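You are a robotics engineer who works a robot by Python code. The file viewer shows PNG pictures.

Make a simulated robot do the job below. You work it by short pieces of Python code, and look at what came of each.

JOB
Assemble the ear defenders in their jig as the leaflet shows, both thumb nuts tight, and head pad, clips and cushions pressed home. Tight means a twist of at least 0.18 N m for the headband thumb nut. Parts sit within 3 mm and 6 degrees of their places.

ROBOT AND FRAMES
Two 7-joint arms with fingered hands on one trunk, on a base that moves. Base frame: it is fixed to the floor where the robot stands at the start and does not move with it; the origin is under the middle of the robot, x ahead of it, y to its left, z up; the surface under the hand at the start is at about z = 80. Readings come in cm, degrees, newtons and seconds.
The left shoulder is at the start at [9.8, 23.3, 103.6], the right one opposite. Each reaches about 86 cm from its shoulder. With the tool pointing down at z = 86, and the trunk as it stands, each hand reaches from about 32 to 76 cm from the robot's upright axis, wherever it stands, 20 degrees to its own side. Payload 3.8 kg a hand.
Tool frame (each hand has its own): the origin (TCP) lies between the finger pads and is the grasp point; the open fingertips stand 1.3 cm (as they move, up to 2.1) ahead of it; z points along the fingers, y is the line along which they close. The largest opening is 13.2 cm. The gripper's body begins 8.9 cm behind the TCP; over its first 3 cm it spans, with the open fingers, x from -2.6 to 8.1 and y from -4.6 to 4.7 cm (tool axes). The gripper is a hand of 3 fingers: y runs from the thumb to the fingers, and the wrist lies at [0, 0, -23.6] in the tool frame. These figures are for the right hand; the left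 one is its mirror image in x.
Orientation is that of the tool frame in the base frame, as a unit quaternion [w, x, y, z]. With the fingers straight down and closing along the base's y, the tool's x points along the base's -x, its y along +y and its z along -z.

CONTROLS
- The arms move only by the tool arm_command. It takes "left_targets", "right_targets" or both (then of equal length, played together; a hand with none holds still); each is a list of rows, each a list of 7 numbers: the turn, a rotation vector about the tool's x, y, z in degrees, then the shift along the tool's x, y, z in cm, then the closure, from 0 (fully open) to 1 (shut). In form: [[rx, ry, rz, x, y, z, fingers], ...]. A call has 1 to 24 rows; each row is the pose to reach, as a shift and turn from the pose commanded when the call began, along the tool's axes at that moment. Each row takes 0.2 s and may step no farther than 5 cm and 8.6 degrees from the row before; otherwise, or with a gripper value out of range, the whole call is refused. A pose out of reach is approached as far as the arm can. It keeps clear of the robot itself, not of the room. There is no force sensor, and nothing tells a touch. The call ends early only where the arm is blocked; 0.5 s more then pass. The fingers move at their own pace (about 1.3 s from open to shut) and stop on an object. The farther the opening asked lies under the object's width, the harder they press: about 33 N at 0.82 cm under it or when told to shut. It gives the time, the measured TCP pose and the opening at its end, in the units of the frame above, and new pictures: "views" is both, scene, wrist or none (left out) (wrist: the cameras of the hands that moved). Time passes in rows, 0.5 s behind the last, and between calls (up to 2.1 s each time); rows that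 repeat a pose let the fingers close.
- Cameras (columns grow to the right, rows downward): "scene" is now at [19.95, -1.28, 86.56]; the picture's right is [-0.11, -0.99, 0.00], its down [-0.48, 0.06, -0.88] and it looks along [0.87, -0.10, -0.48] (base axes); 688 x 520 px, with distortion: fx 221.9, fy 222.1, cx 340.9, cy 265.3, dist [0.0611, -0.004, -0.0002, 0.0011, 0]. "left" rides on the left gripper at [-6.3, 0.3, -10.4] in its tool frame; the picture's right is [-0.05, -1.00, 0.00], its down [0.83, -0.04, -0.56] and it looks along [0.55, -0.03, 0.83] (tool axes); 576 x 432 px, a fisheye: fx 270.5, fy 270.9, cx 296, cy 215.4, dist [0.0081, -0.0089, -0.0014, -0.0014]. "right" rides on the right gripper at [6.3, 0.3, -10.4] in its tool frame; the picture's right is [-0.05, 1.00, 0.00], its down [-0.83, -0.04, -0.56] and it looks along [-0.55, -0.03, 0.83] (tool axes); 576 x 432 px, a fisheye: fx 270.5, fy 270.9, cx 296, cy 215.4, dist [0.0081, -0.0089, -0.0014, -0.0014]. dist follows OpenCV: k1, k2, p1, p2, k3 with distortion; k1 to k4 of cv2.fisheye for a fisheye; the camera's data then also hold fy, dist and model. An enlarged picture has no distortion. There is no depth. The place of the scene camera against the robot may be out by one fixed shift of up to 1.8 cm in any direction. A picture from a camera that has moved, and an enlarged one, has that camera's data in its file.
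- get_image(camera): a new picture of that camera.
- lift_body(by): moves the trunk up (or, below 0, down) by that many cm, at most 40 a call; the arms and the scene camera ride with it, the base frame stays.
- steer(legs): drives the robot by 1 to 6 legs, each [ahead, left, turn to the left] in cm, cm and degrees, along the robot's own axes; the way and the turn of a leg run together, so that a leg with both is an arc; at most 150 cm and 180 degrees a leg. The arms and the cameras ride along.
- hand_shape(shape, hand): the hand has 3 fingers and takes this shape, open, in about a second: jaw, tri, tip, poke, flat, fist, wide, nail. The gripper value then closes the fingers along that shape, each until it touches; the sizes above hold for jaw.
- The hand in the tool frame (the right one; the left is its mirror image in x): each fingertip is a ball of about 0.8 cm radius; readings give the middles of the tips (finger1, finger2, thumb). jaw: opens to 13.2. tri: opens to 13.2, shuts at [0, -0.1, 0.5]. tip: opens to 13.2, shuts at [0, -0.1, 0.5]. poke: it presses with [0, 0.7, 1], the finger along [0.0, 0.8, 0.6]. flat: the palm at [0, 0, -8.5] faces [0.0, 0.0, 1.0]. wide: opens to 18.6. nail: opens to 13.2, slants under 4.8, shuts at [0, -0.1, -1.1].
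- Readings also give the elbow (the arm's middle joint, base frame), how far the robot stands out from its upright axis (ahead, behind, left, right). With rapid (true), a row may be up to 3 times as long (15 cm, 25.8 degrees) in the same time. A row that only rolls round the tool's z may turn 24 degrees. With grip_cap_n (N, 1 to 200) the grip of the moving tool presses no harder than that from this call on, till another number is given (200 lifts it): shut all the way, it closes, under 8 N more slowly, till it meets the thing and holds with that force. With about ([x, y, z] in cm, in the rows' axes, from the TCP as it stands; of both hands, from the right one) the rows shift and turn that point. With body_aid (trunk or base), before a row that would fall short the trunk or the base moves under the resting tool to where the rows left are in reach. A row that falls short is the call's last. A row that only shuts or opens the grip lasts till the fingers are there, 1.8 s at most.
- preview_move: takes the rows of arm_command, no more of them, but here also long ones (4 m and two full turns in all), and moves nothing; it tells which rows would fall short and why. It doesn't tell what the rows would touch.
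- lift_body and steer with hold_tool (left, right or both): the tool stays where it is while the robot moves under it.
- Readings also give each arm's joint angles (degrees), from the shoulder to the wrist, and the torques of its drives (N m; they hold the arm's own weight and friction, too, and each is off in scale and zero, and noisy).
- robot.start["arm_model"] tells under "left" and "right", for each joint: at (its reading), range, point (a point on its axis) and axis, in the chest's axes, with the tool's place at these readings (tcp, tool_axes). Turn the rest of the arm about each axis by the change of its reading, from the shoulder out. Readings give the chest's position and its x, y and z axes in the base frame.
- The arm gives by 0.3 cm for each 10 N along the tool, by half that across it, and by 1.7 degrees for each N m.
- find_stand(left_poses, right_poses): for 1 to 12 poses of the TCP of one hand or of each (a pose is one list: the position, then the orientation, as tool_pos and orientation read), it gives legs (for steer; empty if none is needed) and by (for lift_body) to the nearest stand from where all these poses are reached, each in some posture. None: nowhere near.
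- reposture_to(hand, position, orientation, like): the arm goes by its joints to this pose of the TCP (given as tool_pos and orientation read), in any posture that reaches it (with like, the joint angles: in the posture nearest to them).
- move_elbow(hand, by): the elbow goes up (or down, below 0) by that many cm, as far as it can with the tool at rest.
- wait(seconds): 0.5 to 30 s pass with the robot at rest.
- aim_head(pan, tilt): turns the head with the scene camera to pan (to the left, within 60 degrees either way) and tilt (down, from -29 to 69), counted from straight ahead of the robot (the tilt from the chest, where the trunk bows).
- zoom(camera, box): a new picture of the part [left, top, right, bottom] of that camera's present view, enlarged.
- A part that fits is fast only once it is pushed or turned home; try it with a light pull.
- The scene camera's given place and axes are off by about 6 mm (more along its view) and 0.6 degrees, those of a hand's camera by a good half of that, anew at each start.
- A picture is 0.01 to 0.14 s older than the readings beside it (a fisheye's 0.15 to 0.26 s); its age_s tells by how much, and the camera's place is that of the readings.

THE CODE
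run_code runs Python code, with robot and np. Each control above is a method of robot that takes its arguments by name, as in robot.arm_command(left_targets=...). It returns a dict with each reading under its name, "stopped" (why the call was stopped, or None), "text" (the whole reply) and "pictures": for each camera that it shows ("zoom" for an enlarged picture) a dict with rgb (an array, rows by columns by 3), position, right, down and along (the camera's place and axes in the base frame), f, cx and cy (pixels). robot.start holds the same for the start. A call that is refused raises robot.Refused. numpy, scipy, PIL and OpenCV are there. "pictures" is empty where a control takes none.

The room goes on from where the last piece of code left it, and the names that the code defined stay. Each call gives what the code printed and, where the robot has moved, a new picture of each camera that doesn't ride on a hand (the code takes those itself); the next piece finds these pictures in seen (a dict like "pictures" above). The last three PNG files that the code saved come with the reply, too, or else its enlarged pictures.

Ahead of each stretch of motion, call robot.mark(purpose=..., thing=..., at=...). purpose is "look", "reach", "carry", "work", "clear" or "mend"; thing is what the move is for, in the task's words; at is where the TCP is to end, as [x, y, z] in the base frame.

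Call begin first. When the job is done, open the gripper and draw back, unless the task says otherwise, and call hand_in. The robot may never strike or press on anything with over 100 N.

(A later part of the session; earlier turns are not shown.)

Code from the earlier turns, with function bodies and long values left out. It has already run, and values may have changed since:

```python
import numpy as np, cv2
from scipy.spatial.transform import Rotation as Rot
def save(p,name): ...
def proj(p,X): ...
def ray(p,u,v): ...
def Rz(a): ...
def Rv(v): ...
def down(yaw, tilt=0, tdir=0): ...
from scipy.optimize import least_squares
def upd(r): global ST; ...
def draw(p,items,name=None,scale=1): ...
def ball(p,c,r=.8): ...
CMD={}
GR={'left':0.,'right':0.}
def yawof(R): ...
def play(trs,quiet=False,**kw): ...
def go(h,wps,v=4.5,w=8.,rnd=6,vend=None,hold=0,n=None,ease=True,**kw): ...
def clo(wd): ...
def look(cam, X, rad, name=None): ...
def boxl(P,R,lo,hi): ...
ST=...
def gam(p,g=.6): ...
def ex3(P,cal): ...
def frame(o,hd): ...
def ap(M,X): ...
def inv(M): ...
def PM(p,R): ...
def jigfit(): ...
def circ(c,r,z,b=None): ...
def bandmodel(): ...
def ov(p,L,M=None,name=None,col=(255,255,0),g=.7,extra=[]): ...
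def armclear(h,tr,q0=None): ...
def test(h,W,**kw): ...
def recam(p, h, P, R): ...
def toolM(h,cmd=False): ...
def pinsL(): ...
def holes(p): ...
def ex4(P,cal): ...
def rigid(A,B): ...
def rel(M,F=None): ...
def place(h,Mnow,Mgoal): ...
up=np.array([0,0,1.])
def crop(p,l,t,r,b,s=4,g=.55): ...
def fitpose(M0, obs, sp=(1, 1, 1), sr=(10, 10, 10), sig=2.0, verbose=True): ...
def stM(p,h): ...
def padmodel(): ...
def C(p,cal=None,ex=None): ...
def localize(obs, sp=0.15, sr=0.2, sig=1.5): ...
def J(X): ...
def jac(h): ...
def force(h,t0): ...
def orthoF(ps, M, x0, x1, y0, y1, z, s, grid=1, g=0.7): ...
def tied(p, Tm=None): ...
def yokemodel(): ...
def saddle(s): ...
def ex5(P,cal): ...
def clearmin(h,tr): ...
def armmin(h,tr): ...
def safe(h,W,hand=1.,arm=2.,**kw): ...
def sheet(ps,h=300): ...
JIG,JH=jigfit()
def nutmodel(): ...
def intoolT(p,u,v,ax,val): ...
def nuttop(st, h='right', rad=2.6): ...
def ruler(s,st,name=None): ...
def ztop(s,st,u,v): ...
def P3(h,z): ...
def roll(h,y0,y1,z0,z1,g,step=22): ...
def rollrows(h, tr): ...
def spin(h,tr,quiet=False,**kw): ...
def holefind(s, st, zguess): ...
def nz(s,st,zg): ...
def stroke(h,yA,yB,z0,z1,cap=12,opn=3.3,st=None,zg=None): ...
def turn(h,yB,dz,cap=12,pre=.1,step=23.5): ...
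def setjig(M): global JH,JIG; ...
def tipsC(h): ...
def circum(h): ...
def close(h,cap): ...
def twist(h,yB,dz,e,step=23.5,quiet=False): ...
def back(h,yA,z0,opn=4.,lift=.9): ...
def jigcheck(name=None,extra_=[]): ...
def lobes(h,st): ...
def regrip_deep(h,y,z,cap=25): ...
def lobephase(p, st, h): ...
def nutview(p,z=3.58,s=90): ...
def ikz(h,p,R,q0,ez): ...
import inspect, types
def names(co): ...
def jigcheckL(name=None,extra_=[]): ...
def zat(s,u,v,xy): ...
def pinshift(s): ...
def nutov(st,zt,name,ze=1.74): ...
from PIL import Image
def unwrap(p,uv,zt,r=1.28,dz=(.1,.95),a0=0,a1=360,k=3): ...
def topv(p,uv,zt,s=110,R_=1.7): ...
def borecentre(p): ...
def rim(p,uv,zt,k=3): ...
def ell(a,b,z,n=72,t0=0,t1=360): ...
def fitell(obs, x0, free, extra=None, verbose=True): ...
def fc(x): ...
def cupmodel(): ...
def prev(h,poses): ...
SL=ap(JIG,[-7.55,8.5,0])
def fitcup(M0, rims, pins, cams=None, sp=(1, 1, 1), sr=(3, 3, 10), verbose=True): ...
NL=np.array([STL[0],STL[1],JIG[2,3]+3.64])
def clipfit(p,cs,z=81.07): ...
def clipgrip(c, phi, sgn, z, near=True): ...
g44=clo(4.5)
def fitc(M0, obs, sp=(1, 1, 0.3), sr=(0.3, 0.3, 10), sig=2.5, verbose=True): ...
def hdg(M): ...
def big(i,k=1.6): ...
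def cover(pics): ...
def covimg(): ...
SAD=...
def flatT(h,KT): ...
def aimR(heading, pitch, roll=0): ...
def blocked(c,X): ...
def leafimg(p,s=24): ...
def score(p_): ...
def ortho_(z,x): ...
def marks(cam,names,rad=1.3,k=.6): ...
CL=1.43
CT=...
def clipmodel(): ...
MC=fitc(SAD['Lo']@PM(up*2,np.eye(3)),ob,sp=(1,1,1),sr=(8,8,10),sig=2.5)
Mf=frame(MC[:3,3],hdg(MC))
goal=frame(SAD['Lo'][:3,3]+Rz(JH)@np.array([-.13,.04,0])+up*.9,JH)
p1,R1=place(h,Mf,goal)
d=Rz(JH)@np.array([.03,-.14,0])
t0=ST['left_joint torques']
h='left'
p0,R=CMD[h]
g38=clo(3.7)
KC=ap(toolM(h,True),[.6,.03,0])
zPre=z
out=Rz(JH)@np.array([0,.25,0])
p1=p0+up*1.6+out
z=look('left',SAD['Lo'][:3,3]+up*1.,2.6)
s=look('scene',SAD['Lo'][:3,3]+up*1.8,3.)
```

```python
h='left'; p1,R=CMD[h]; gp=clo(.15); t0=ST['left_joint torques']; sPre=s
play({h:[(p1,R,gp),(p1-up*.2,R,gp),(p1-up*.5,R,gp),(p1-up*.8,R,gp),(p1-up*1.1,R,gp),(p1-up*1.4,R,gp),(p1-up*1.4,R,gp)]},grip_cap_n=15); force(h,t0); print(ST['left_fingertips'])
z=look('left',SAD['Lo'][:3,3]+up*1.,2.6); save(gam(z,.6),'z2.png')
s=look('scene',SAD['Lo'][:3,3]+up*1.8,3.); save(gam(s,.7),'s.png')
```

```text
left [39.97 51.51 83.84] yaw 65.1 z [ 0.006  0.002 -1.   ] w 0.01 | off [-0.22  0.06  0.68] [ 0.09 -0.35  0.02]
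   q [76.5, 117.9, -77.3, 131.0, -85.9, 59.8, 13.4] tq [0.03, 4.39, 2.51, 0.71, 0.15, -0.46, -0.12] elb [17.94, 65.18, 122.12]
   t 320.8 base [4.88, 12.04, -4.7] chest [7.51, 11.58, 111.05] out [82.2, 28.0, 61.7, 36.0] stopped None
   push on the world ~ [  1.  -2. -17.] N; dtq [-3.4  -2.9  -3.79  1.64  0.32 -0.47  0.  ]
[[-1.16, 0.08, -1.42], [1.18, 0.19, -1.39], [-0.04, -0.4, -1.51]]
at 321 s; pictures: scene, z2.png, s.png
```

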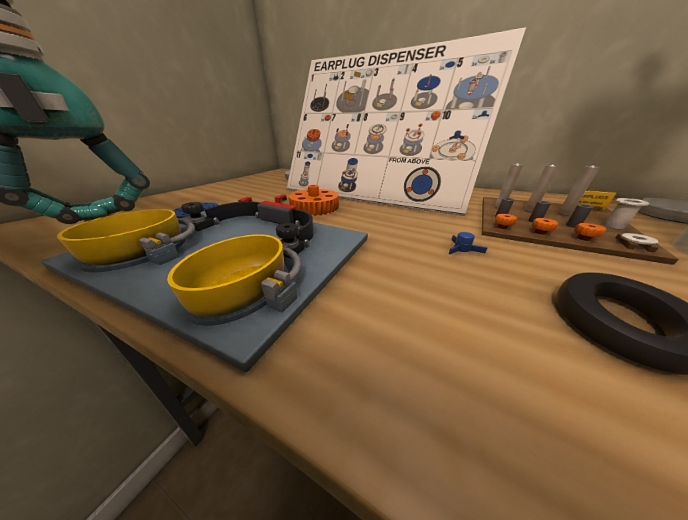

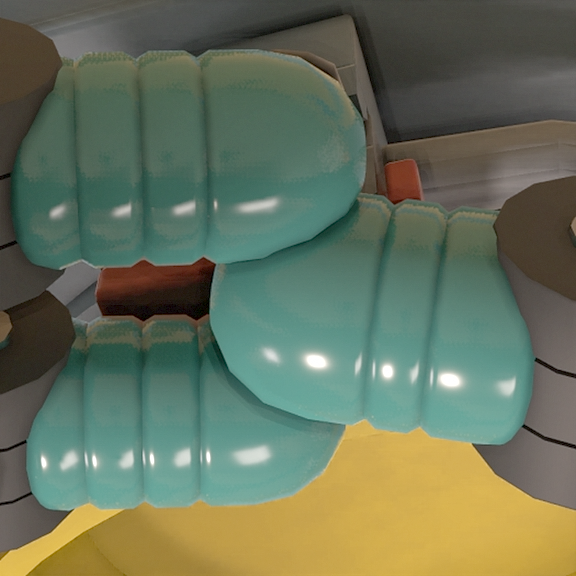

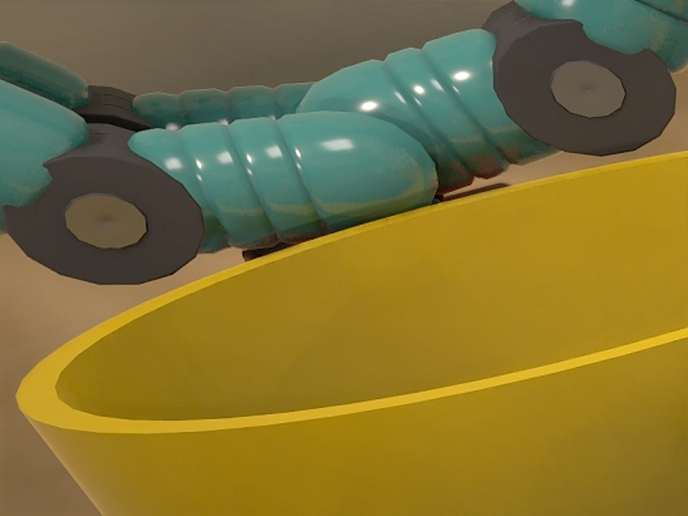

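```python
h='left'; p2,R=CMD[h]
play({h:[(p2-up*.3,R,gp),(p2-up*.3,R,gp)]}); force(h,t0)
robot.mark(purpose='clear',thing='clip',at=(p0+up*1.6).tolist())
play({h:[(p2+up*.7,R,gp),(p0+up*1.6,R,g38),(p0+up*1.6,R,g38),(p0+up*1.6,R,g38)]})
z=look('left',SAD['Lo'][:3,3]+up*1.,2.6)
Image.fromarray(np.hstack([gam(zPre,.6),gam(z,.6)]).astype('uint8')).save('z.png')
s=look('scene',SAD['Lo'][:3,3]+up*1.8,3.); save(gam(s,.7),'s.png')
```

```text
left [40.1  51.41 83.81] yaw 65.3 z [ 0.007 -0.    -1.   ] w 0.01 | off [-0.09 -0.04  0.95] [-0.01 -0.41  0.18]
   q [76.3, 118.0, -77.3, 130.9, -86.0, 59.4, 13.2] tq [-0.62, 3.85, 0.93, -0.15, -0.07, -0.23, -0.05] elb [17.94, 65.18, 122.12]
   t 321.5 base [4.88, 12.04, -4.7] chest [7.49, 11.55, 111.05] out [82.1, 28.0, 61.7, 36.0] stopped None
   push on the world ~ [  1.  -1. -22.] N; dtq [-4.05 -3.44 -5.37  0.78  0.1  -0.24  0.07]
left [40.07 51.06 84.53] yaw 65.3 z [-0.001  0.002 -1.   ] w 3.51 | off [-0.09 -0.15 -0.03] [0.1  0.06 0.18]
   q [77.0, 118.6, -76.0, 131.7, -84.7, 61.2, 13.5] tq [3.58, 6.67, 6.22, -1.34, -0.08, 0.0, -0.2] elb [17.78, 64.99, 122.32]
   t 322.8 base [4.88, 12.04, -4.7] chest [7.57, 11.66, 111.13] out [82.2, 28.0, 61.7, 35.9] stopped None
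at 323 s; pictures: scene, z.png, s.png
```

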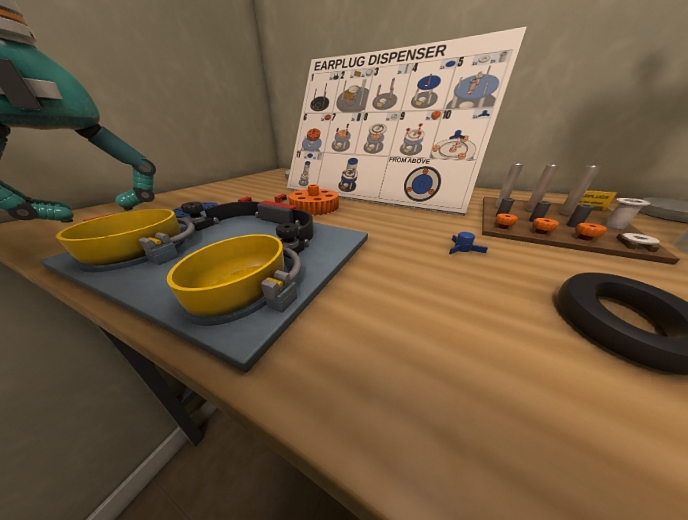

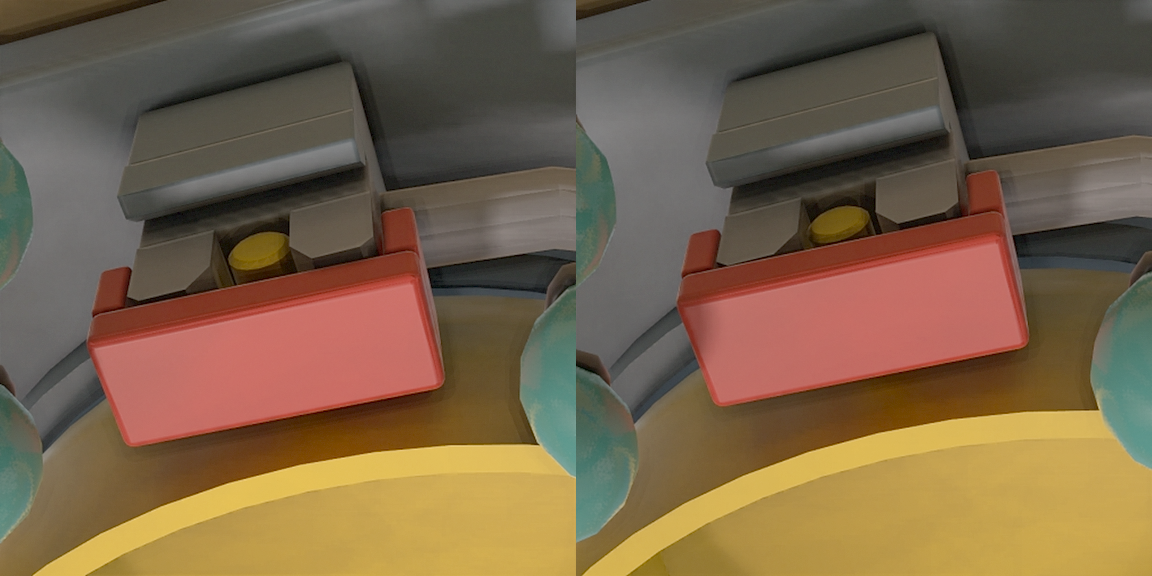

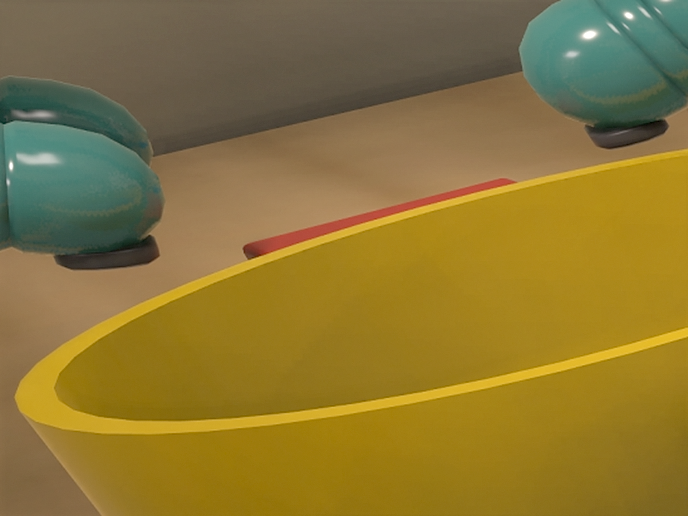

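```python
h='left'; zA=z; sA_=look('scene',SL+up*2,6.5)
robot.mark(purpose='work',thing='clip',at=p0.tolist())
p3=p0+up*.15+Rz(JH)@np.array([0,.12,0])
play({h:[(p0+up*.8,R,g38),(p3,R,g38),(p3,R,clo(2.)),(p3,R,clo(2.))]},grip_cap_n=10,quiet=True); t0=ST['left_joint torques']; print(ST['left_fingertips'])
zB=look('left',SAD['Lo'][:3,3]+up*1.,2.6)
play({h:[(p3+up*.2,R,clo(2.)),(p3+up*.35,R,clo(2.)),(p3+up*.35,R,clo(2.)),(p3+up*.35,R,clo(2.))]}); force(h,t0)
z=look('left',SAD['Lo'][:3,3]+up*1.,2.6)
Image.fromarray(np.hstack([gam(zB,.6),gam(z,.6)]).astype('uint8')).save('z.png')
s=look('scene',SL+up*2,6.5); Image.fromarray(np.vstack([gam(sA_,.6)[80:420],gam(s,.6)[80:420]]).astype('uint8')).save('s.png')
```

```text
[[-1.21, 1.31, -1.3], [1.18, 2.03, -1.05], [-0.01, -1.88, -1.23]]
left [40.09 51.24 83.48] yaw 65.3 z [-0.001  0.002 -1.   ] w 2.04 | off [-0.08 -0.09  0.02] [0.1  0.06 0.18]
   q [75.6, 117.7, -76.7, 131.2, -86.3, 59.6, 14.0] tq [3.59, 7.96, 6.2, -1.0, -0.01, -0.14, -0.17] elb [18.01, 64.94, 122.03]
   t 326.1 base [4.88, 12.04, -4.7] chest [7.57, 11.67, 111.13] out [82.2, 28.0, 61.8, 35.9] stopped None
   push on the world ~ [ 1. -0.  0.] N; dtq [-0.14 -0.06  0.28 -0.16  0.03 -0.17  0.01]
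at 326 s; pictures: scene, z.png, s.png
```

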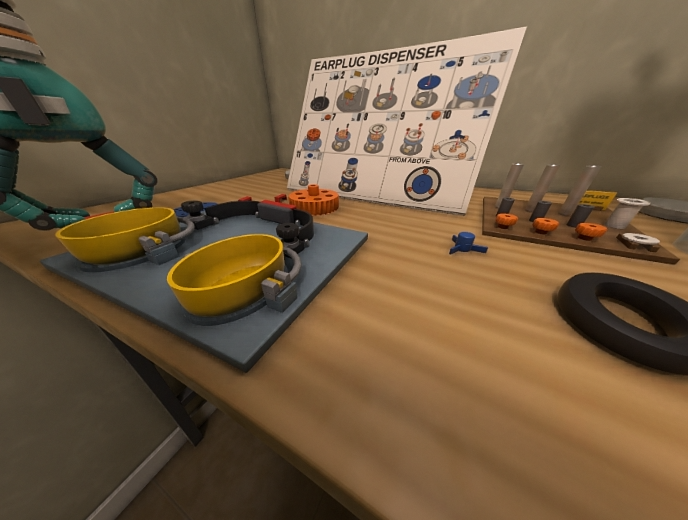

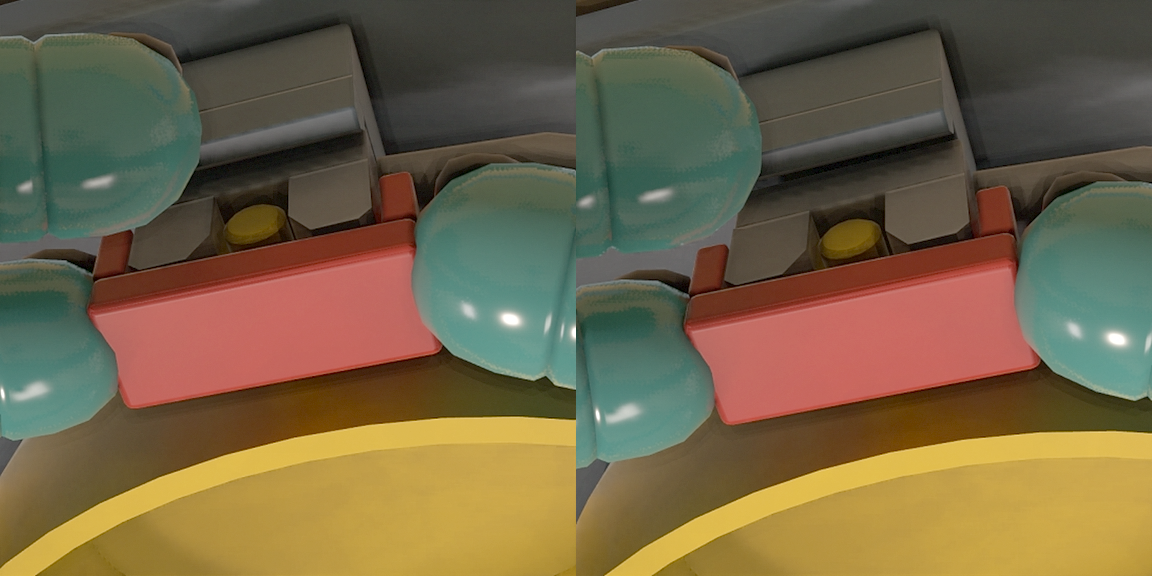

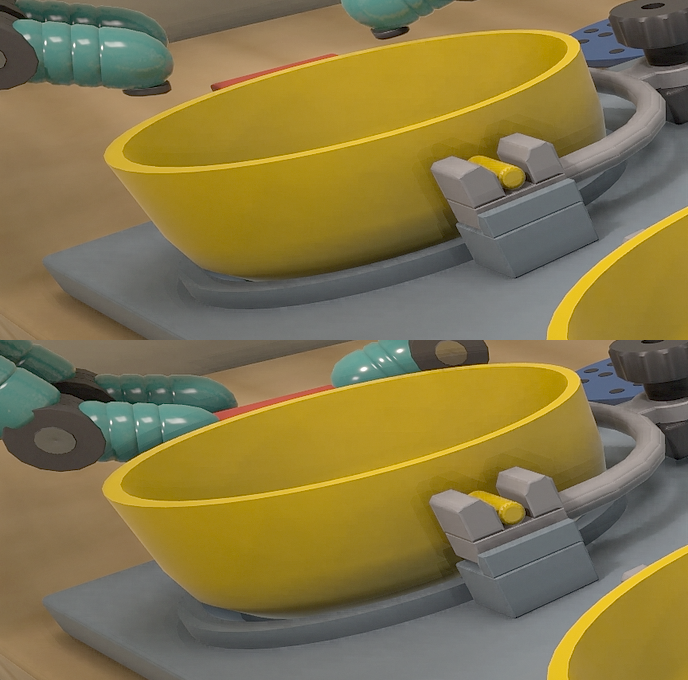

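```python
h='left'; p_,R=CMD[h]
robot.mark(purpose='clear',thing='clip',at=(p3+up*3).tolist())
play({h:[(p3+up*.1,R,clo(2.)),(p3,R,clo(2.)),(p3,R,g38)]},quiet=True)
pK,RK=clipgrip(np.array([62.05+.45,49.6+.05]),2,-1,83.0)
W=[(p3+up*2.6,R,g38),(np.array([50,52,87.5]),down(85),g44),(pK+np.array([-2,.3,3]),RK,g44),(pK,RK,g44)]
tr=safe(h,W); robot.mark(purpose='reach',thing='clip',at=[62.1,49.6,79.8])
go(h,W,hold=2)
zk=look('left',[62.1,49.6,80.8],2.4); save(gam(zk,.8),'zk.png')
s=look('scene',ap(JIG,[-3,3,2]),11); ov(s,[],None,'s.png',extra=[(l_,(255,0,0)) for l_ in pinsL()])
```

```text
9 rows; clear {}
arm {} ikerr 0.00 q end [ 87.  80. -72.  81. -85.  78.  44.] q6/7 range [62. 13.] [80. 46.] elb [ 35.  59. 112.]
left [62.59 48.92 82.94] yaw 108.0 z [-0.001 -0.002 -1.   ] w 4.71 | off [-0.1  -0.16 -0.06] [-0.09  0.07 -0.02]
   q [88.9, 80.5, -74.5, 81.5, -84.1, 77.7, 44.2] tq [10.51, 7.86, 7.57, -0.77, -0.19, -0.09, -0.1] elb [35.05, 59.07, 112.7]
   t 330.2 base [4.88, 12.04, -4.7] chest [7.45, 11.57, 111.18] out [82.2, 28.0, 56.7, 35.9] stopped None
at 330 s; pictures: scene, zk.png, s.png
```

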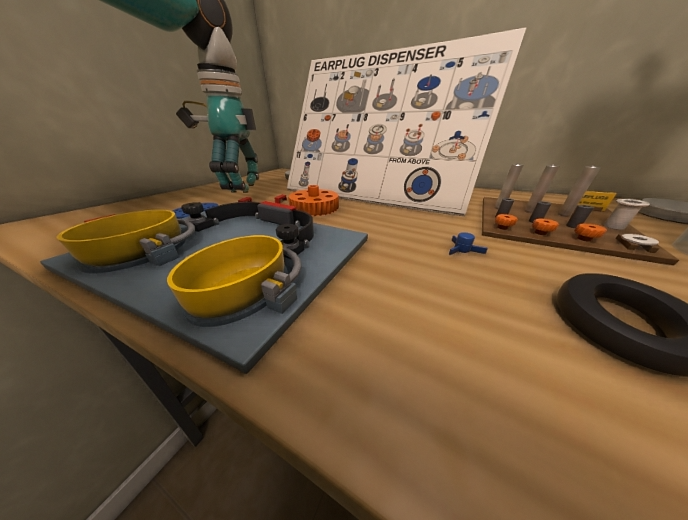

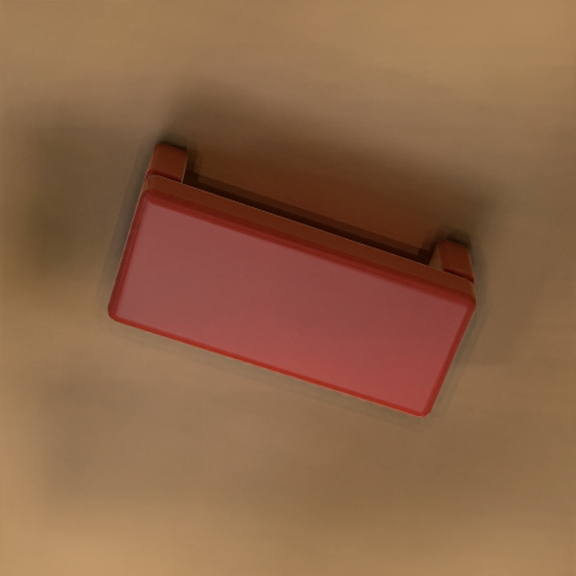

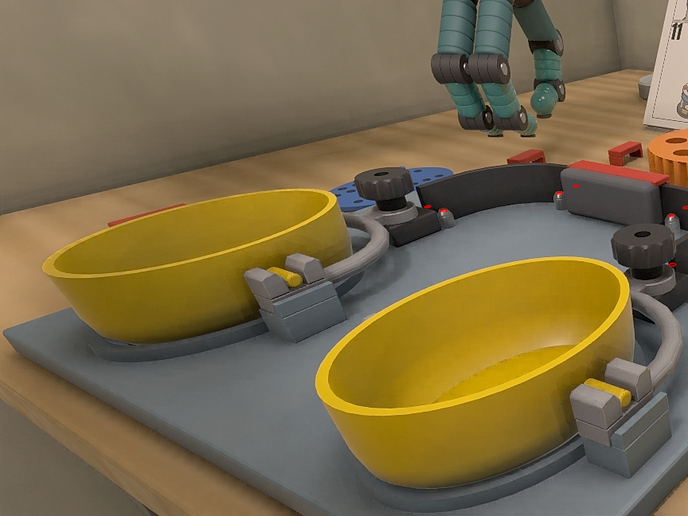

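```python
s=look('scene',CMD['left'][0]+up*2.5,6.5); save(gam(s,.7),'s.png')
c=tied(zk); MK=fitc(frame([62.5,49.65,80.15],2),[(c,CT[k],uv) for k,uv in dict(nl=(145,189),nr=(106,317),fr=(428,419),fl=(478,298),nlb=(156,141),flb=(470,246)).items()],sp=(1,1,.15))
print(ST['left_fingertips'])
```

```text
fit [ 0.09  0.08 -0.12  0.08  0.01 -0.29] +- [0.01 0.03 0.06 0.29 0.29 0.36] res [2.3 1.8 1.2 2.2 1.  1. ] -> [62.59 49.73 80.03] hd 1.7
[[-1.15, 3.03, -1.03], [1.16, 3.0, -1.08], [0.05, -3.26, -1.04]]
at 330 s; pictures: s.png
```

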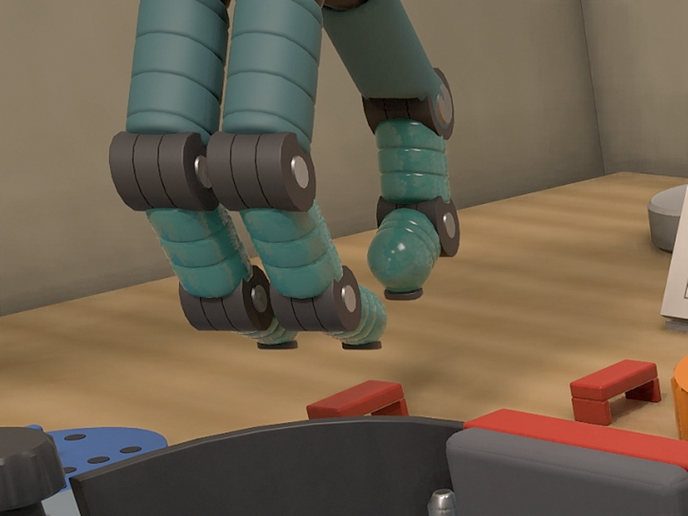

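```python
Tm=toolM('left',True); Tm=Tm.copy(); Tm[:3,3]+=np.array([-.45,-.1,-.15]); cs=C(s); Ti=inv(Tm)
def onplane(u,v,val):
    o=ap(Ti,np.array(cs['position'])); d=Ti[:3,:3]@ray(cs,u,v); return (o+d*(val-o[0])/d[0]).round(2)
print('finger nail',onplane(362,346,1.16),'DIP',onplane(349,298,2.15),'PIP',onplane(300,170,2.25),'thumb nail',onplane(404,297,0.05),'thumb DIP',onplane(449,226,1.0),'thumb PIP',onplane(445,102,1.1))
for t in ([1.16,3.1,-.1],[.05,-3.3,-.1]): print(proj(cs,ap(Tm,t)))
for y in (5,5.5,6):
    for z_ in (-1.2,-1.6,-2): print(y,z_,proj(cs,ap(Tm,[2.15,y,z_])).round(),end=' | ')
```

```text
finger nail [ 1.16  2.73 -0.33] DIP [ 2.15  5.03 -2.12] PIP [ 2.25  6.31 -5.33] thumb nail [ 0.05 -3.27 -0.21] thumb DIP [ 1.   -5.4  -1.83] thumb PIP [ 1.1  -6.67 -5.13]
[358.56035486 358.30031346]
[405.20267888 300.53427089]
5 -1.2 [358. 335.] | 5 -1.6 [354. 319.] | 5 -2 [351. 303.] | 5.5 -1.2 [350. 340.] | 5.5 -1.6 [346. 324.] | 5.5 -2 [343. 308.] | 6 -1.2 [342. 345.] | 6 -1.6 [338. 329.] | 6 -2 [335. 313.] |
at 330 s; pictures: none, as the robot has not moved
```

```python
h='left'; p_,R=CMD[h]
play({h:[(p_+up*1.8,R,g44)]},quiet=True)
upd(robot.hand_shape(shape='jaw',hand='left')); GR[h]=0
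g42=clo(4.2)
pK,RK=clipgrip(np.array([62.59,49.75]),1.7,-1,81.55)
play({h:[(p_+up*1.2,RK,g42),(pK+up*1.6,RK,g42),(pK+up*.6,RK,g42),(pK,RK,g42),(pK,RK,g42),(pK,RK,g42)]})
l=look('left',[62.3,49.6,80.8],4); save(gam(l,.7),'l.png'); print(ST['left_fingertips'])
s=look('scene',[62.3,49.6,81.5],4.5); ov(s,[],None,'s.png',extra=[(ball(s,t),(0,255,255)) for t in tipsC('left')])
```

```text
left [62.37 49.05 82.34] yaw 108.0 z [-0.03  -0.008 -1.   ] w 5.6 | off [-0.4  -0.13  0.79] [-0.43  1.74  0.28]
   q [88.0, 79.3, -74.2, 79.5, -83.6, 78.4, 42.9] tq [7.24, 4.06, 4.07, -1.53, -1.08, -1.65, -0.13] elb [35.72, 58.86, 112.32]
   t 333.5 base [4.88, 12.04, -4.7] chest [7.34, 11.53, 111.17] out [82.1, 28.0, 56.4, 36.0] stopped None
[[-1.16, 4.92, 0.45], [1.21, 3.04, 0.5], [-0.05, -3.49, 0.33]]
at 334 s; pictures: scene, l.png, s.png
```

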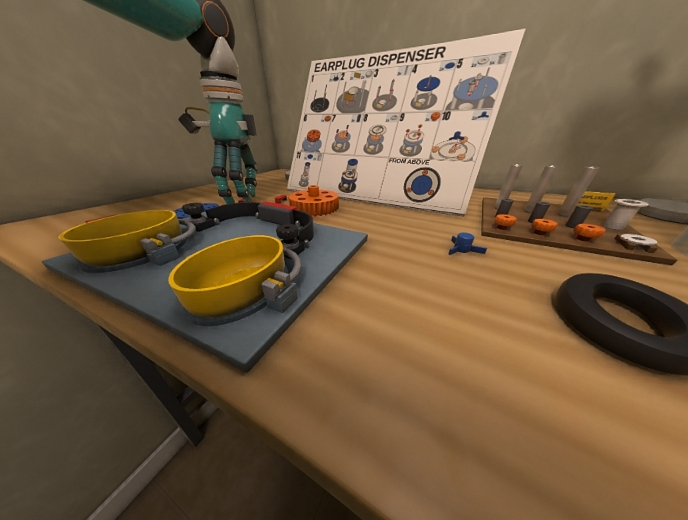

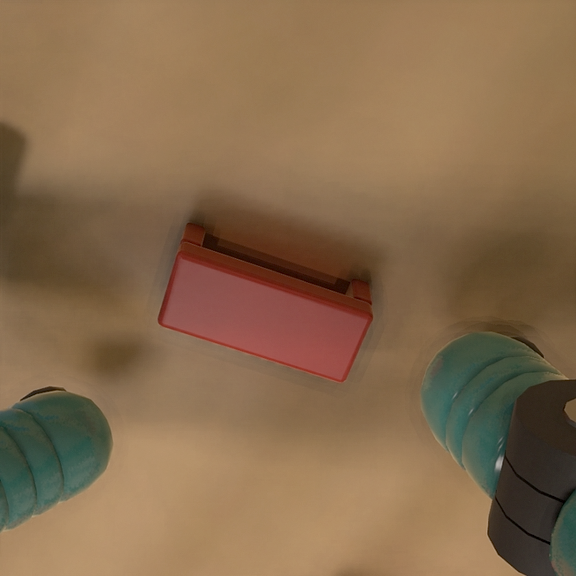

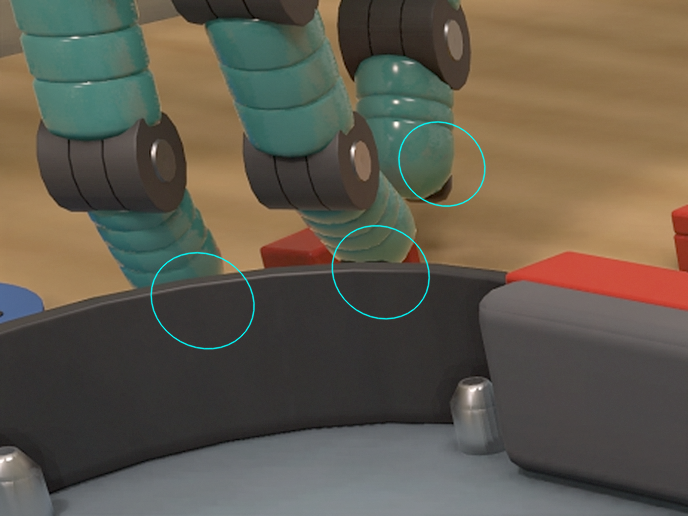

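```python
h='left'; robot.mark(purpose='mend',thing='clip',at=pK.tolist())
play({h:[(pK+up*1.2,RK,clo(5.5)),(pK+up*1.4,RK,clo(5.5)),(pK+up*1.4,RK,g42),(pK+up*1.4,RK,g42)]},grip_cap_n=25); print(ST['left_fingertips'])
ft=np.array(ST['left_fingertips']); assert ft[:2,1].max()<3.3
robot.mark(purpose='reach',thing='clip',at=pK.tolist()); t0=ST['left_joint torques']
play({h:[(pK+up*.7,RK,g42),(pK+up*.2,RK,g42),(pK,RK,g42),(pK,RK,g42),(pK,RK,g42)]}); force(h,t0)
l=look('left',[62.3,49.6,80.8],4); save(gam(l,.7),'l.png'); print(ST['left_fingertips'])
s=look('scene',[56,45,81.5],9); ov(s,[],None,'s.png',extra=[(ball(s,t),(0,255,255)) for t in tipsC('left')]+[(l_,(255,0,0)) for l_ in pinsL()])
```

```text
left [62.61 49.13 82.92] yaw 107.8 z [-0.001 -0.002 -1.   ] w 4.16 | off [-0.16 -0.05 -0.03] [-0.09  0.07  0.12]
   q [88.3, 80.4, -73.8, 81.2, -84.3, 77.8, 43.9] tq [11.13, 7.5, 7.44, -1.07, -0.11, -0.02, -0.13] elb [35.32, 59.17, 112.67]
   t 335.9 base [4.88, 12.04, -4.7] chest [7.5, 11.67, 111.24] out [82.2, 28.0, 56.8, 35.9] stopped None
[[-1.19, 2.9, 0.47], [1.21, 2.86, 0.45], [0.06, -3.0, 0.36]]
left [62.51 49.15 81.58] yaw 107.8 z [-0.001 -0.002 -1.   ] w 4.19 | off [-0.26 -0.03  0.03] [-0.09  0.07  0.12]
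   q [87.1, 79.7, -74.1, 80.8, -84.9, 76.3, 43.8] tq [10.89, 8.15, 7.89, -0.7, -0.12, -0.04, -0.07] elb [35.3, 59.06, 111.85]
   t 336.9 base [4.88, 12.04, -4.7] chest [7.5, 11.67, 111.24] out [82.2, 28.0, 56.7, 35.9] stopped None
   push on the world ~ [ 0. -0.  1.] N; dtq [-0.24  0.65  0.45  0.37 -0.01 -0.02  0.06]
[[-1.19, 2.9, 0.47], [1.21, 2.86, 0.45], [0.06, -3.0, 0.36]]
at 337 s; pictures: scene, l.png, s.png
```

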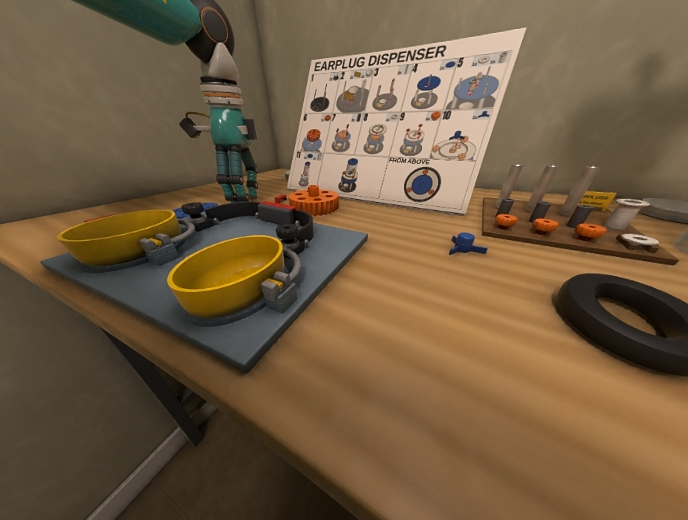

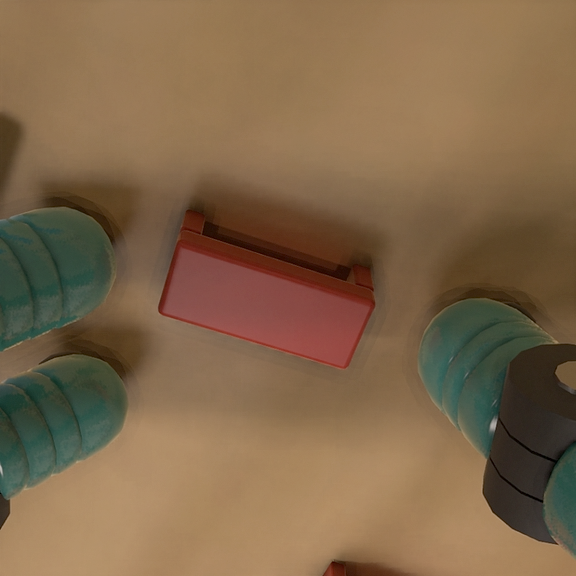

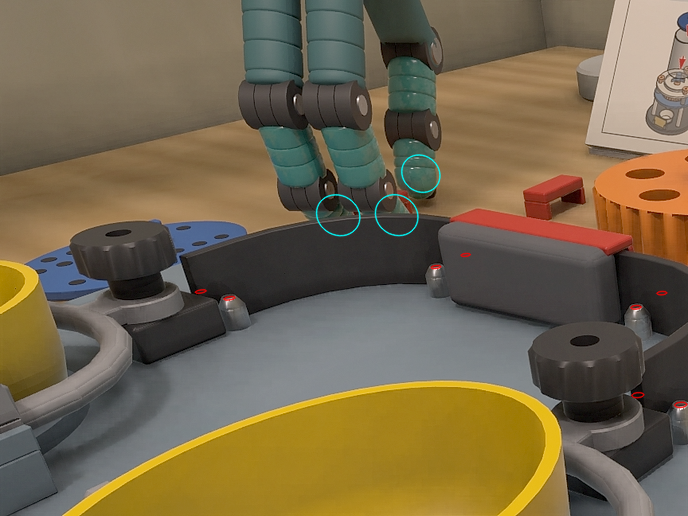

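```python
c=tied(l,np.eye(4)); Tm=toolM('left',True)
ob=[(c,CT[k],uv) for k,uv in dict(nl=(179,240),nr=(158,314),fr=(347,369),fl=(376,301),nlb=(186,209),flb=(371,268)).items()]
Mt=fitc(inv(Tm)@frame([62.59,49.75,80.1],1.7),ob,sp=(1,1,.3),sig=1.5)
print('ends in tool',ap(Mt,[-1.4,0,1.]).round(2),ap(Mt,[1.4,0,1.]).round(2),'bottom z',Mt[2,3].round(2))
```

```text
fit [-0.02 -0.08 -0.14  0.05  0.03  0.19] +- [0.01 0.03 0.06 0.29 0.29 0.38] res [0.9 0.5 0.6 0.9 1.2 0.1] -> [-0.53  0.04  1.59] hd -74.2
ends in tool [-0.91  1.39  0.59] [-0.15 -1.3   0.59] bottom z 1.59
at 337 s; pictures: none, as the robot has not moved
```

```python
h='left'; p1=pK+RK@np.array([.07,0,.27]); g2=clo(1.9); t0=ST['left_joint torques']
play({h:[(p1,RK,g42),(p1,RK,g2),(p1,RK,g2),(p1,RK,g2)]},grip_cap_n=8); force(h,t0); print(ST['left_fingertips'])
l=look('left',[62.3,49.6,80.8],4); save(gam(l,.7),'l.png')
```

```text
left [62.59 49.1  81.42] yaw 107.8 z [-0.003 -0.    -1.   ] w 2.36 | off [-0.2  -0.01  0.14] [-0.02  0.16  0.12]
   q [87.0, 79.4, -74.2, 80.6, -85.0, 76.2, 43.9] tq [10.24, 7.23, 6.96, -0.65, -0.1, -0.13, -0.12] elb [35.55, 58.92, 111.81]
   t 338.4 base [4.88, 12.04, -4.7] chest [7.48, 11.65, 111.24] out [82.2, 28.0, 56.6, 35.9] stopped None
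   push on the world ~ [ 0. -0. -3.] N; dtq [-0.65 -0.92 -0.93  0.05  0.02 -0.09 -0.05]
[[-1.24, 2.1, 0.45], [1.17, 1.4, 0.42], [0.0, -1.9, 0.26]]
at 338 s; pictures: scene, l.png
```

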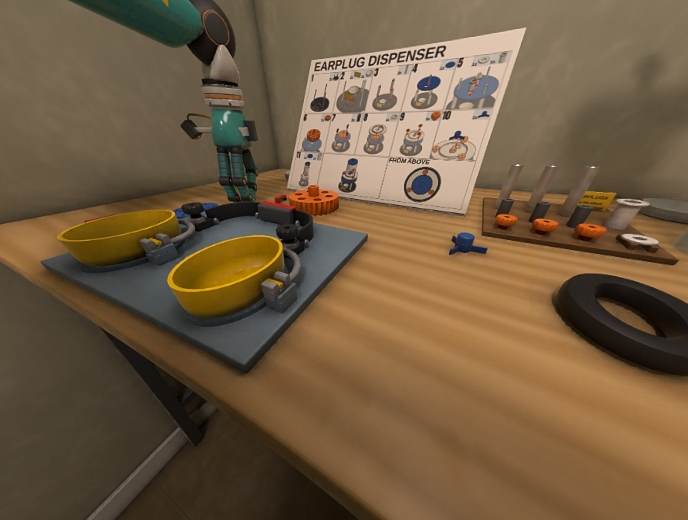

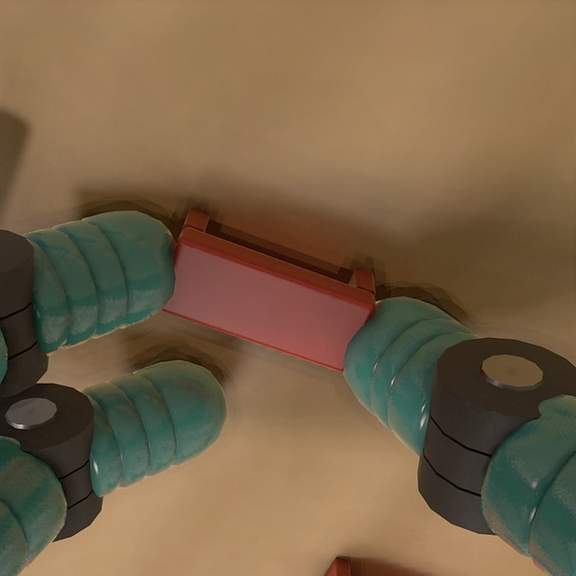

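```python
h='left'; robot.mark(purpose='carry',thing='clip',at=(SAD['Li'][:3,3]+up*1.5).tolist())
play({h:[(p1+up*.5,RK,g2),(p1+up*1.1,RK,g2),(p1+up*1.1,RK,g2),(p1+up*1.1,RK,g2)]}); print(ST['left_fingertips'])
l=look('left',CMD[h][0]-up*.6+np.array([-.5,.5,0]),4); save(gam(l,.7),'l.png')
s=look('scene',CMD[h][0]-up*.6,3.5); save(gam(s,.7),'s.png')
```

```text
left [62.7  49.1  82.49] yaw 107.8 z [-0.001 -0.002 -1.   ] w 2.1 | off [-0.09 -0.01  0.11] [-0.09  0.07  0.12]
   q [87.7, 80.0, -73.7, 81.0, -84.6, 77.3, 43.9] tq [11.28, 7.36, 7.64, -1.11, -0.09, 0.1, -0.18] elb [35.04, 59.33, 112.17]
   t 339.2 base [4.88, 12.04, -4.7] chest [7.5, 11.67, 111.24] out [82.2, 28.0, 56.7, 35.9] stopped None
[[-1.21, 2.23, 0.55], [1.16, 1.22, 0.37], [0.04, -1.82, 0.25]]
at 339 s; pictures: scene, l.png, s.png
```

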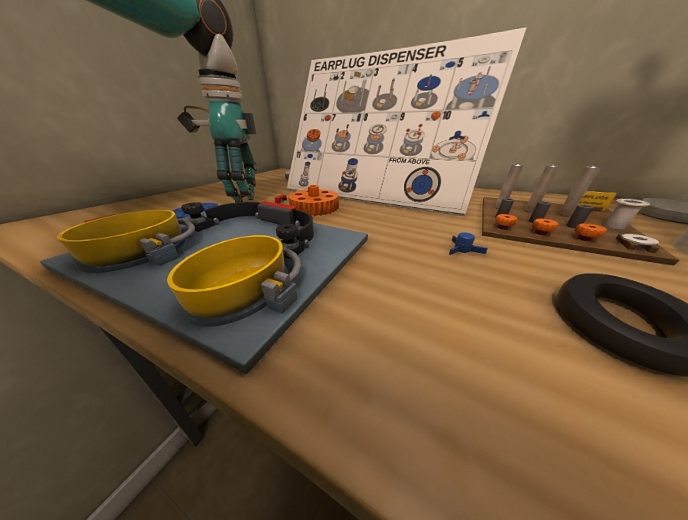

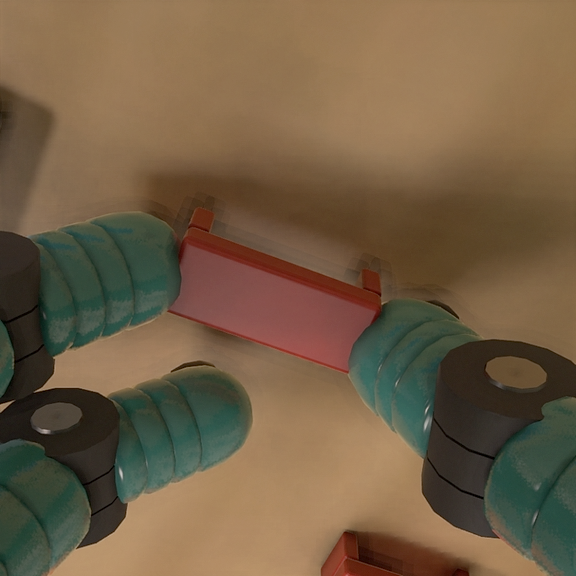

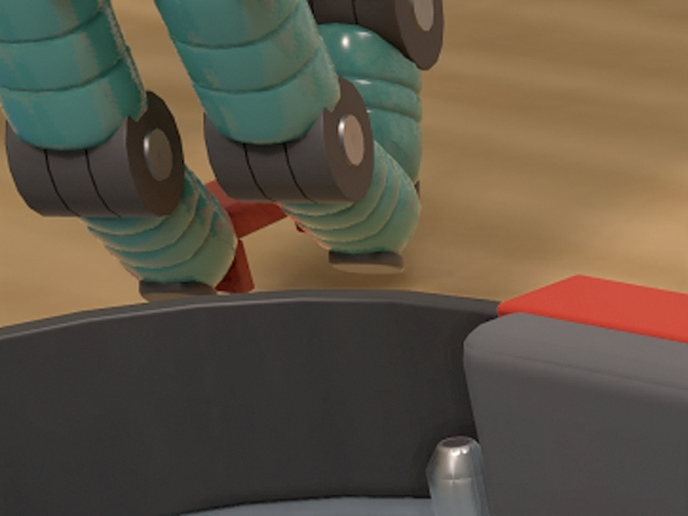

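```python
h='left'; KT=Mt.copy(); KT[:3,3]=[-.56,.0,1.42]
pP,RP=place(h,flatT(h,KT),frame(SAD['Li'][:3,3]+np.array([.33,.05,2.1]),JH-1.5)); print(pP,yawof(RP))
pl,Rl=CMD[h]
W=[(pl+np.array([-.5,0,5]),Rl,g2),(np.array([52,45.5,89]),RP,g2),(pP+np.array([2.5,.5,2.]),RP,g2),(pP,RP,g2)]
tr=safe(h,W,v=4.0)
go(h,W,v=4.0,hold=2); print(ST['left_fingertips'])
s=look('scene',SAD['Li'][:3,3]+up*1.4,3.); save(gam(s,.7),'s.png')
z=look('left',SAD['Li'][:3,3]+up*1.4,3); save(gam(z,.6),'z.png')
mz=marks('left',['cFL','pLo','tLn'],k=.5)
```

```text
[38.93377903 40.87980891 86.45851404] 97.67961766775913
10 rows; clear {}
arm {} ikerr 0.00 q end [ 86. 106. -73. 142. -88.  72.  71.] q6/7 range [72. 44.] [82. 71.] elb [ 24.  65. 119.]
left [38.78 40.9  86.5 ] yaw 97.7 z [-0.002  0.001 -1.   ] w 2.12 | off [-0.15  0.02  0.04] [0.08 0.09 0.02]
   q [85.4, 106.1, -72.4, 142.5, -88.6, 71.6, 71.1] tq [5.11, 5.11, 5.74, -0.75, 0.05, 0.06, -0.19] elb [23.89, 64.95, 119.58]
   t 341.7 base [4.88, 12.04, -4.7] chest [7.42, 11.64, 111.25] out [82.2, 28.0, 61.8, 35.9] stopped None
[[-1.21, 2.23, 0.55], [1.16, 1.22, 0.37], [0.04, -1.82, 0.25]]
at 342 s; pictures: scene, s.png, z.png, m.png
```

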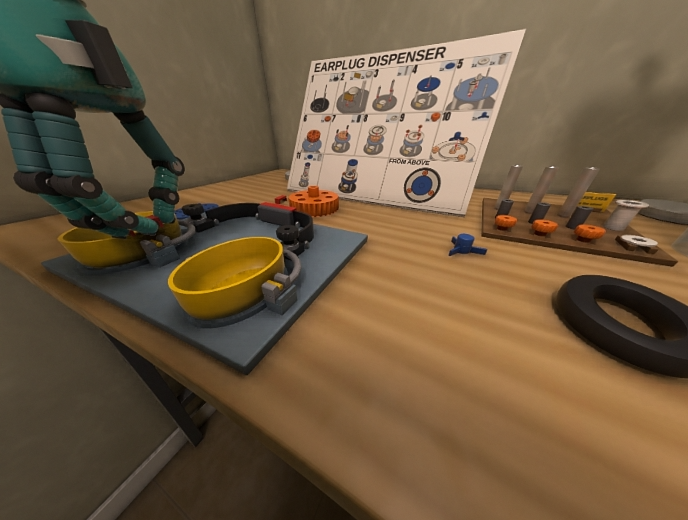

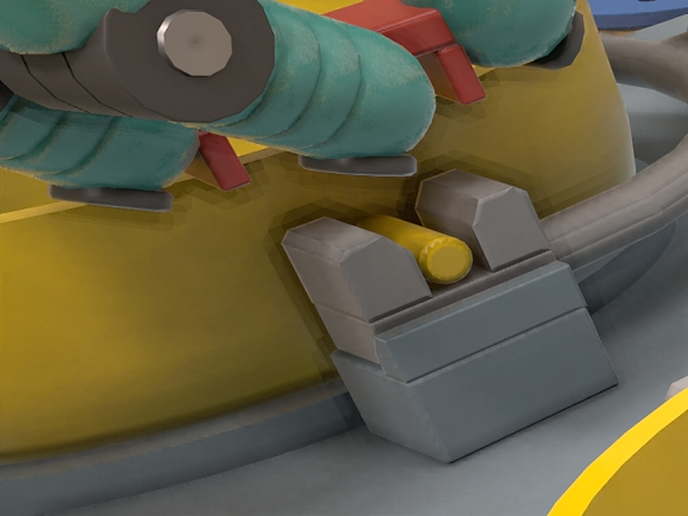

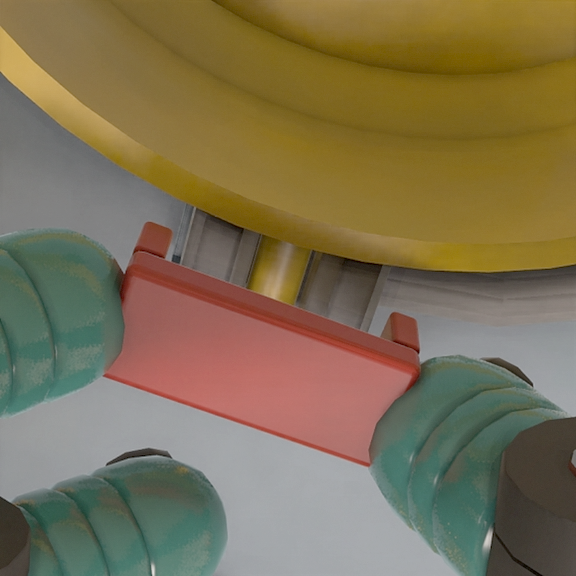

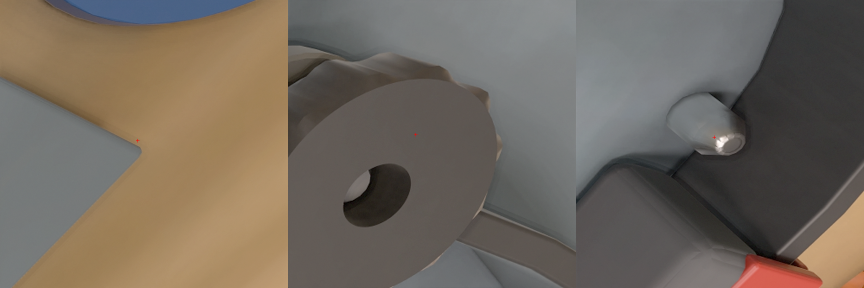

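```python
CT.update({'nrbi':[-CL+.24,-.6,0],'frbi':[CL-.24,-.6,0],'nlbi':[-CL+.24,.6,0],'flbi':[CL-.24,.6,0]})
def shifted(c,d): q=dict(c); q['position']=np.array(c['position'])+d; return q
def relfit(S0,K0,cw,cs,sad_s,sad_w,clip_s,clip_w,wlines=(),verbose=True):
    # saddle pose, clip pose and a shift of the wrist camera, together
    def parts(x): return S0@frame(x[0:3],x[3]),K0@PM(x[4:7],Rv(x[7:10])),shifted(cw,x[10:13])
    s0=np.array([.12,.12,.05,.6,1,1,1,8,8,8,.3,.3,.2])
    def f(x):
        S,K,c=parts(x); o=[]
        for cam,M,ob in((cs,S,sad_s),(c,S,sad_w),(cs,K,clip_s),(c,K,clip_w)):
            for X,uv in ob: o.append((proj(cam,ap(M,np.array(CT[X] if isinstance(X,str) else X,float)))-np.array(uv))/3)
        for (X1,X2),uvs in wlines:
            a,b=proj(c,ap(S,np.array([X1,X2],float))); t=(b-a)/np.linalg.norm(b-a)
            for uv in uvs: w=np.array(uv)-a; o.append([(t[0]*w[1]-t[1]*w[0])/3])
        return np.r_[np.concatenate(o),x/s0]
    r_=least_squares(f,np.zeros(13)); S,K,c=parts(r_.x); D=inv(S)@K
    print('saddle',r_.x[:4].round(2),'cam',r_.x[10:].round(2),'rms %.1f'%(3*np.sqrt((r_.fun[:-13]**2).mean())),'| clip in the saddle frame',D[:3,3].round(2),np.degrees(Rot.from_matrix(D[:3,:3]).as_rotvec()).round(1))
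    return S,K,c
def sadmodel():
    L=boxl(np.zeros(3),np.eye(3),[-1.16,-.56,-.7],[1.16,.56,-.15])
    for a,b_ in((-1.16,-.335),(.335,1.16)): L+=boxl(np.zeros(3),np.eye(3),[a,-.56,-.15],[b_,.56,.72])
    return L
def showfit(S,K,c,cs,z,s):
    q=dict(c); q['rgb']=gam(z,.6); a=draw(q,[(ap(S,l_),(255,255,0)) for l_ in sadmodel()]+[(ap(K,l_),(0,255,255)) for l_ in clipmodel()])
    q=dict(cs); q['rgb']=gam(s,.6); b=draw(q,[(ap(S,l_),(255,255,0)) for l_ in sadmodel()]+[(ap(K,l_),(0,255,255)) for l_ in clipmodel()])
    Image.fromarray(np.hstack([a,np.vstack([b,np.zeros((56,688,3),'uint8')])])).save('fit.png')
cw,cs=C(z),C(s)
S,K,c=relfit(SAD['Li'],SAD['Li']@PM(up*1.9,np.eye(3)),cw,cs,
  [([-1.16,-.56,-.15],(370,323)),([1.16,-.56,-.15],(552,251)),([-1.16,.56,-.15],(310,301))],[],
  [('nrb',(223,191)),('nrbi',(248,183)),('frbi',(463,104)),('frb',(486,98)),('fr',(438,9))],
  [('nl',(129,268)),('nlb',(146,220)),('fl',(422,366)),('flb',(419,318)),('nlbi',(171,228)),('flbi',(393,311))],
  [(([0,-.5,.72],[0,.5,.72]),[(284,242),(267,295)])])
showfit(S,K,c,cs,z,s)
```

```text
saddle [ 0.08 -0.02  0.06  0.41] cam [-0.01  0.67 -0.21] rms 2.9 | clip in the saddle frame [-0.07  0.63  1.75] [ 0.7 -2.5 -3.3]
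Traceback (most recent call last):
  File "code230", line 33, in <module>
    showfit(S,K,c,cs,z,s)
    ~~~~~~~^^^^^^^^^^^^^^
  File "code230", line 26, in showfit
    Image.fromarray(np.hstack([a,np.vstack([b,np.zeros((56,688,3),'uint8')])])).save('fit.png')
                    ~~~~~~~~~^^^^^^^^^^^^^^^^^^^^^^^^^^^^^^^^^^^^^^^^^^^^^^^^^
ValueError: all the input array dimensions except for the concatenation axis must match exactly, but along dimension 0, the array at index 0 has size 576 and the array at index 1 has size 572
at 342 s; pictures: none, as the robot has not moved
```

```python
def showfit(S,K,c,cs,z,s):
    q=dict(c); q['rgb']=gam(z,.6); a=draw(q,[(ap(S,l_),(255,255,0)) for l_ in sadmodel()]+[(ap(K,l_),(0,255,255)) for l_ in clipmodel()])
    q=dict(cs); q['rgb']=gam(s,.6); b=draw(q,[(ap(S,l_),(255,255,0)) for l_ in sadmodel()]+[(ap(K,l_),(0,255,255)) for l_ in clipmodel()])
    Image.fromarray(np.hstack([a,np.vstack([b,np.zeros((a.shape[0]-b.shape[0],688,3),'uint8')])])).save('fit.png')
src=inspect.getsource(relfit).replace('.3,.3,.2])','.1,.08,.08])'); exec(src)
localize([(mz[0],'cFL',(284,300)),(mz[2],'tLn',(2*(731-576),286)),(mz[1],NL,(2*(377-288),390))],sp=.3,sr=.3,sig=5)
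cw,cs=C(z),C(s)
S,K,c=relfit(SAD['Li'],SAD['Li']@PM(up*1.9,np.eye(3)),cw,cs,
  [([-1.16,-.56,-.15],(370,323)),([1.16,-.56,-.15],(552,251)),([-1.16,.56,-.15],(310,301))],[],
  [('nrb',(223,191)),('nrbi',(248,183)),('frbi',(463,104)),('frb',(486,98)),('fr',(438,9))],
  [('nl',(129,268)),('nlb',(146,220)),('fl',(422,366)),('flb',(419,318)),('nlbi',(171,228)),('flbi',(393,311))],
  [(([0,-.5,.72],[0,.5,.72]),[(284,242),(267,295)])])
showfit(S,K,c,cs,z,s)
```

```text
loc ('left', 341.7) [-0.34  0.02  0.12  0.22  0.13  0.01] res [2.5 3.4 1.9]
saddle [-0.01 -0.21  0.13  0.68] cam [ 0.15  0.2  -0.11] rms 3.7 | clip in the saddle frame [-0.13  0.39  1.86] [ 1.5 -2.6 -3.6]
at 342 s; pictures: fit.png
```

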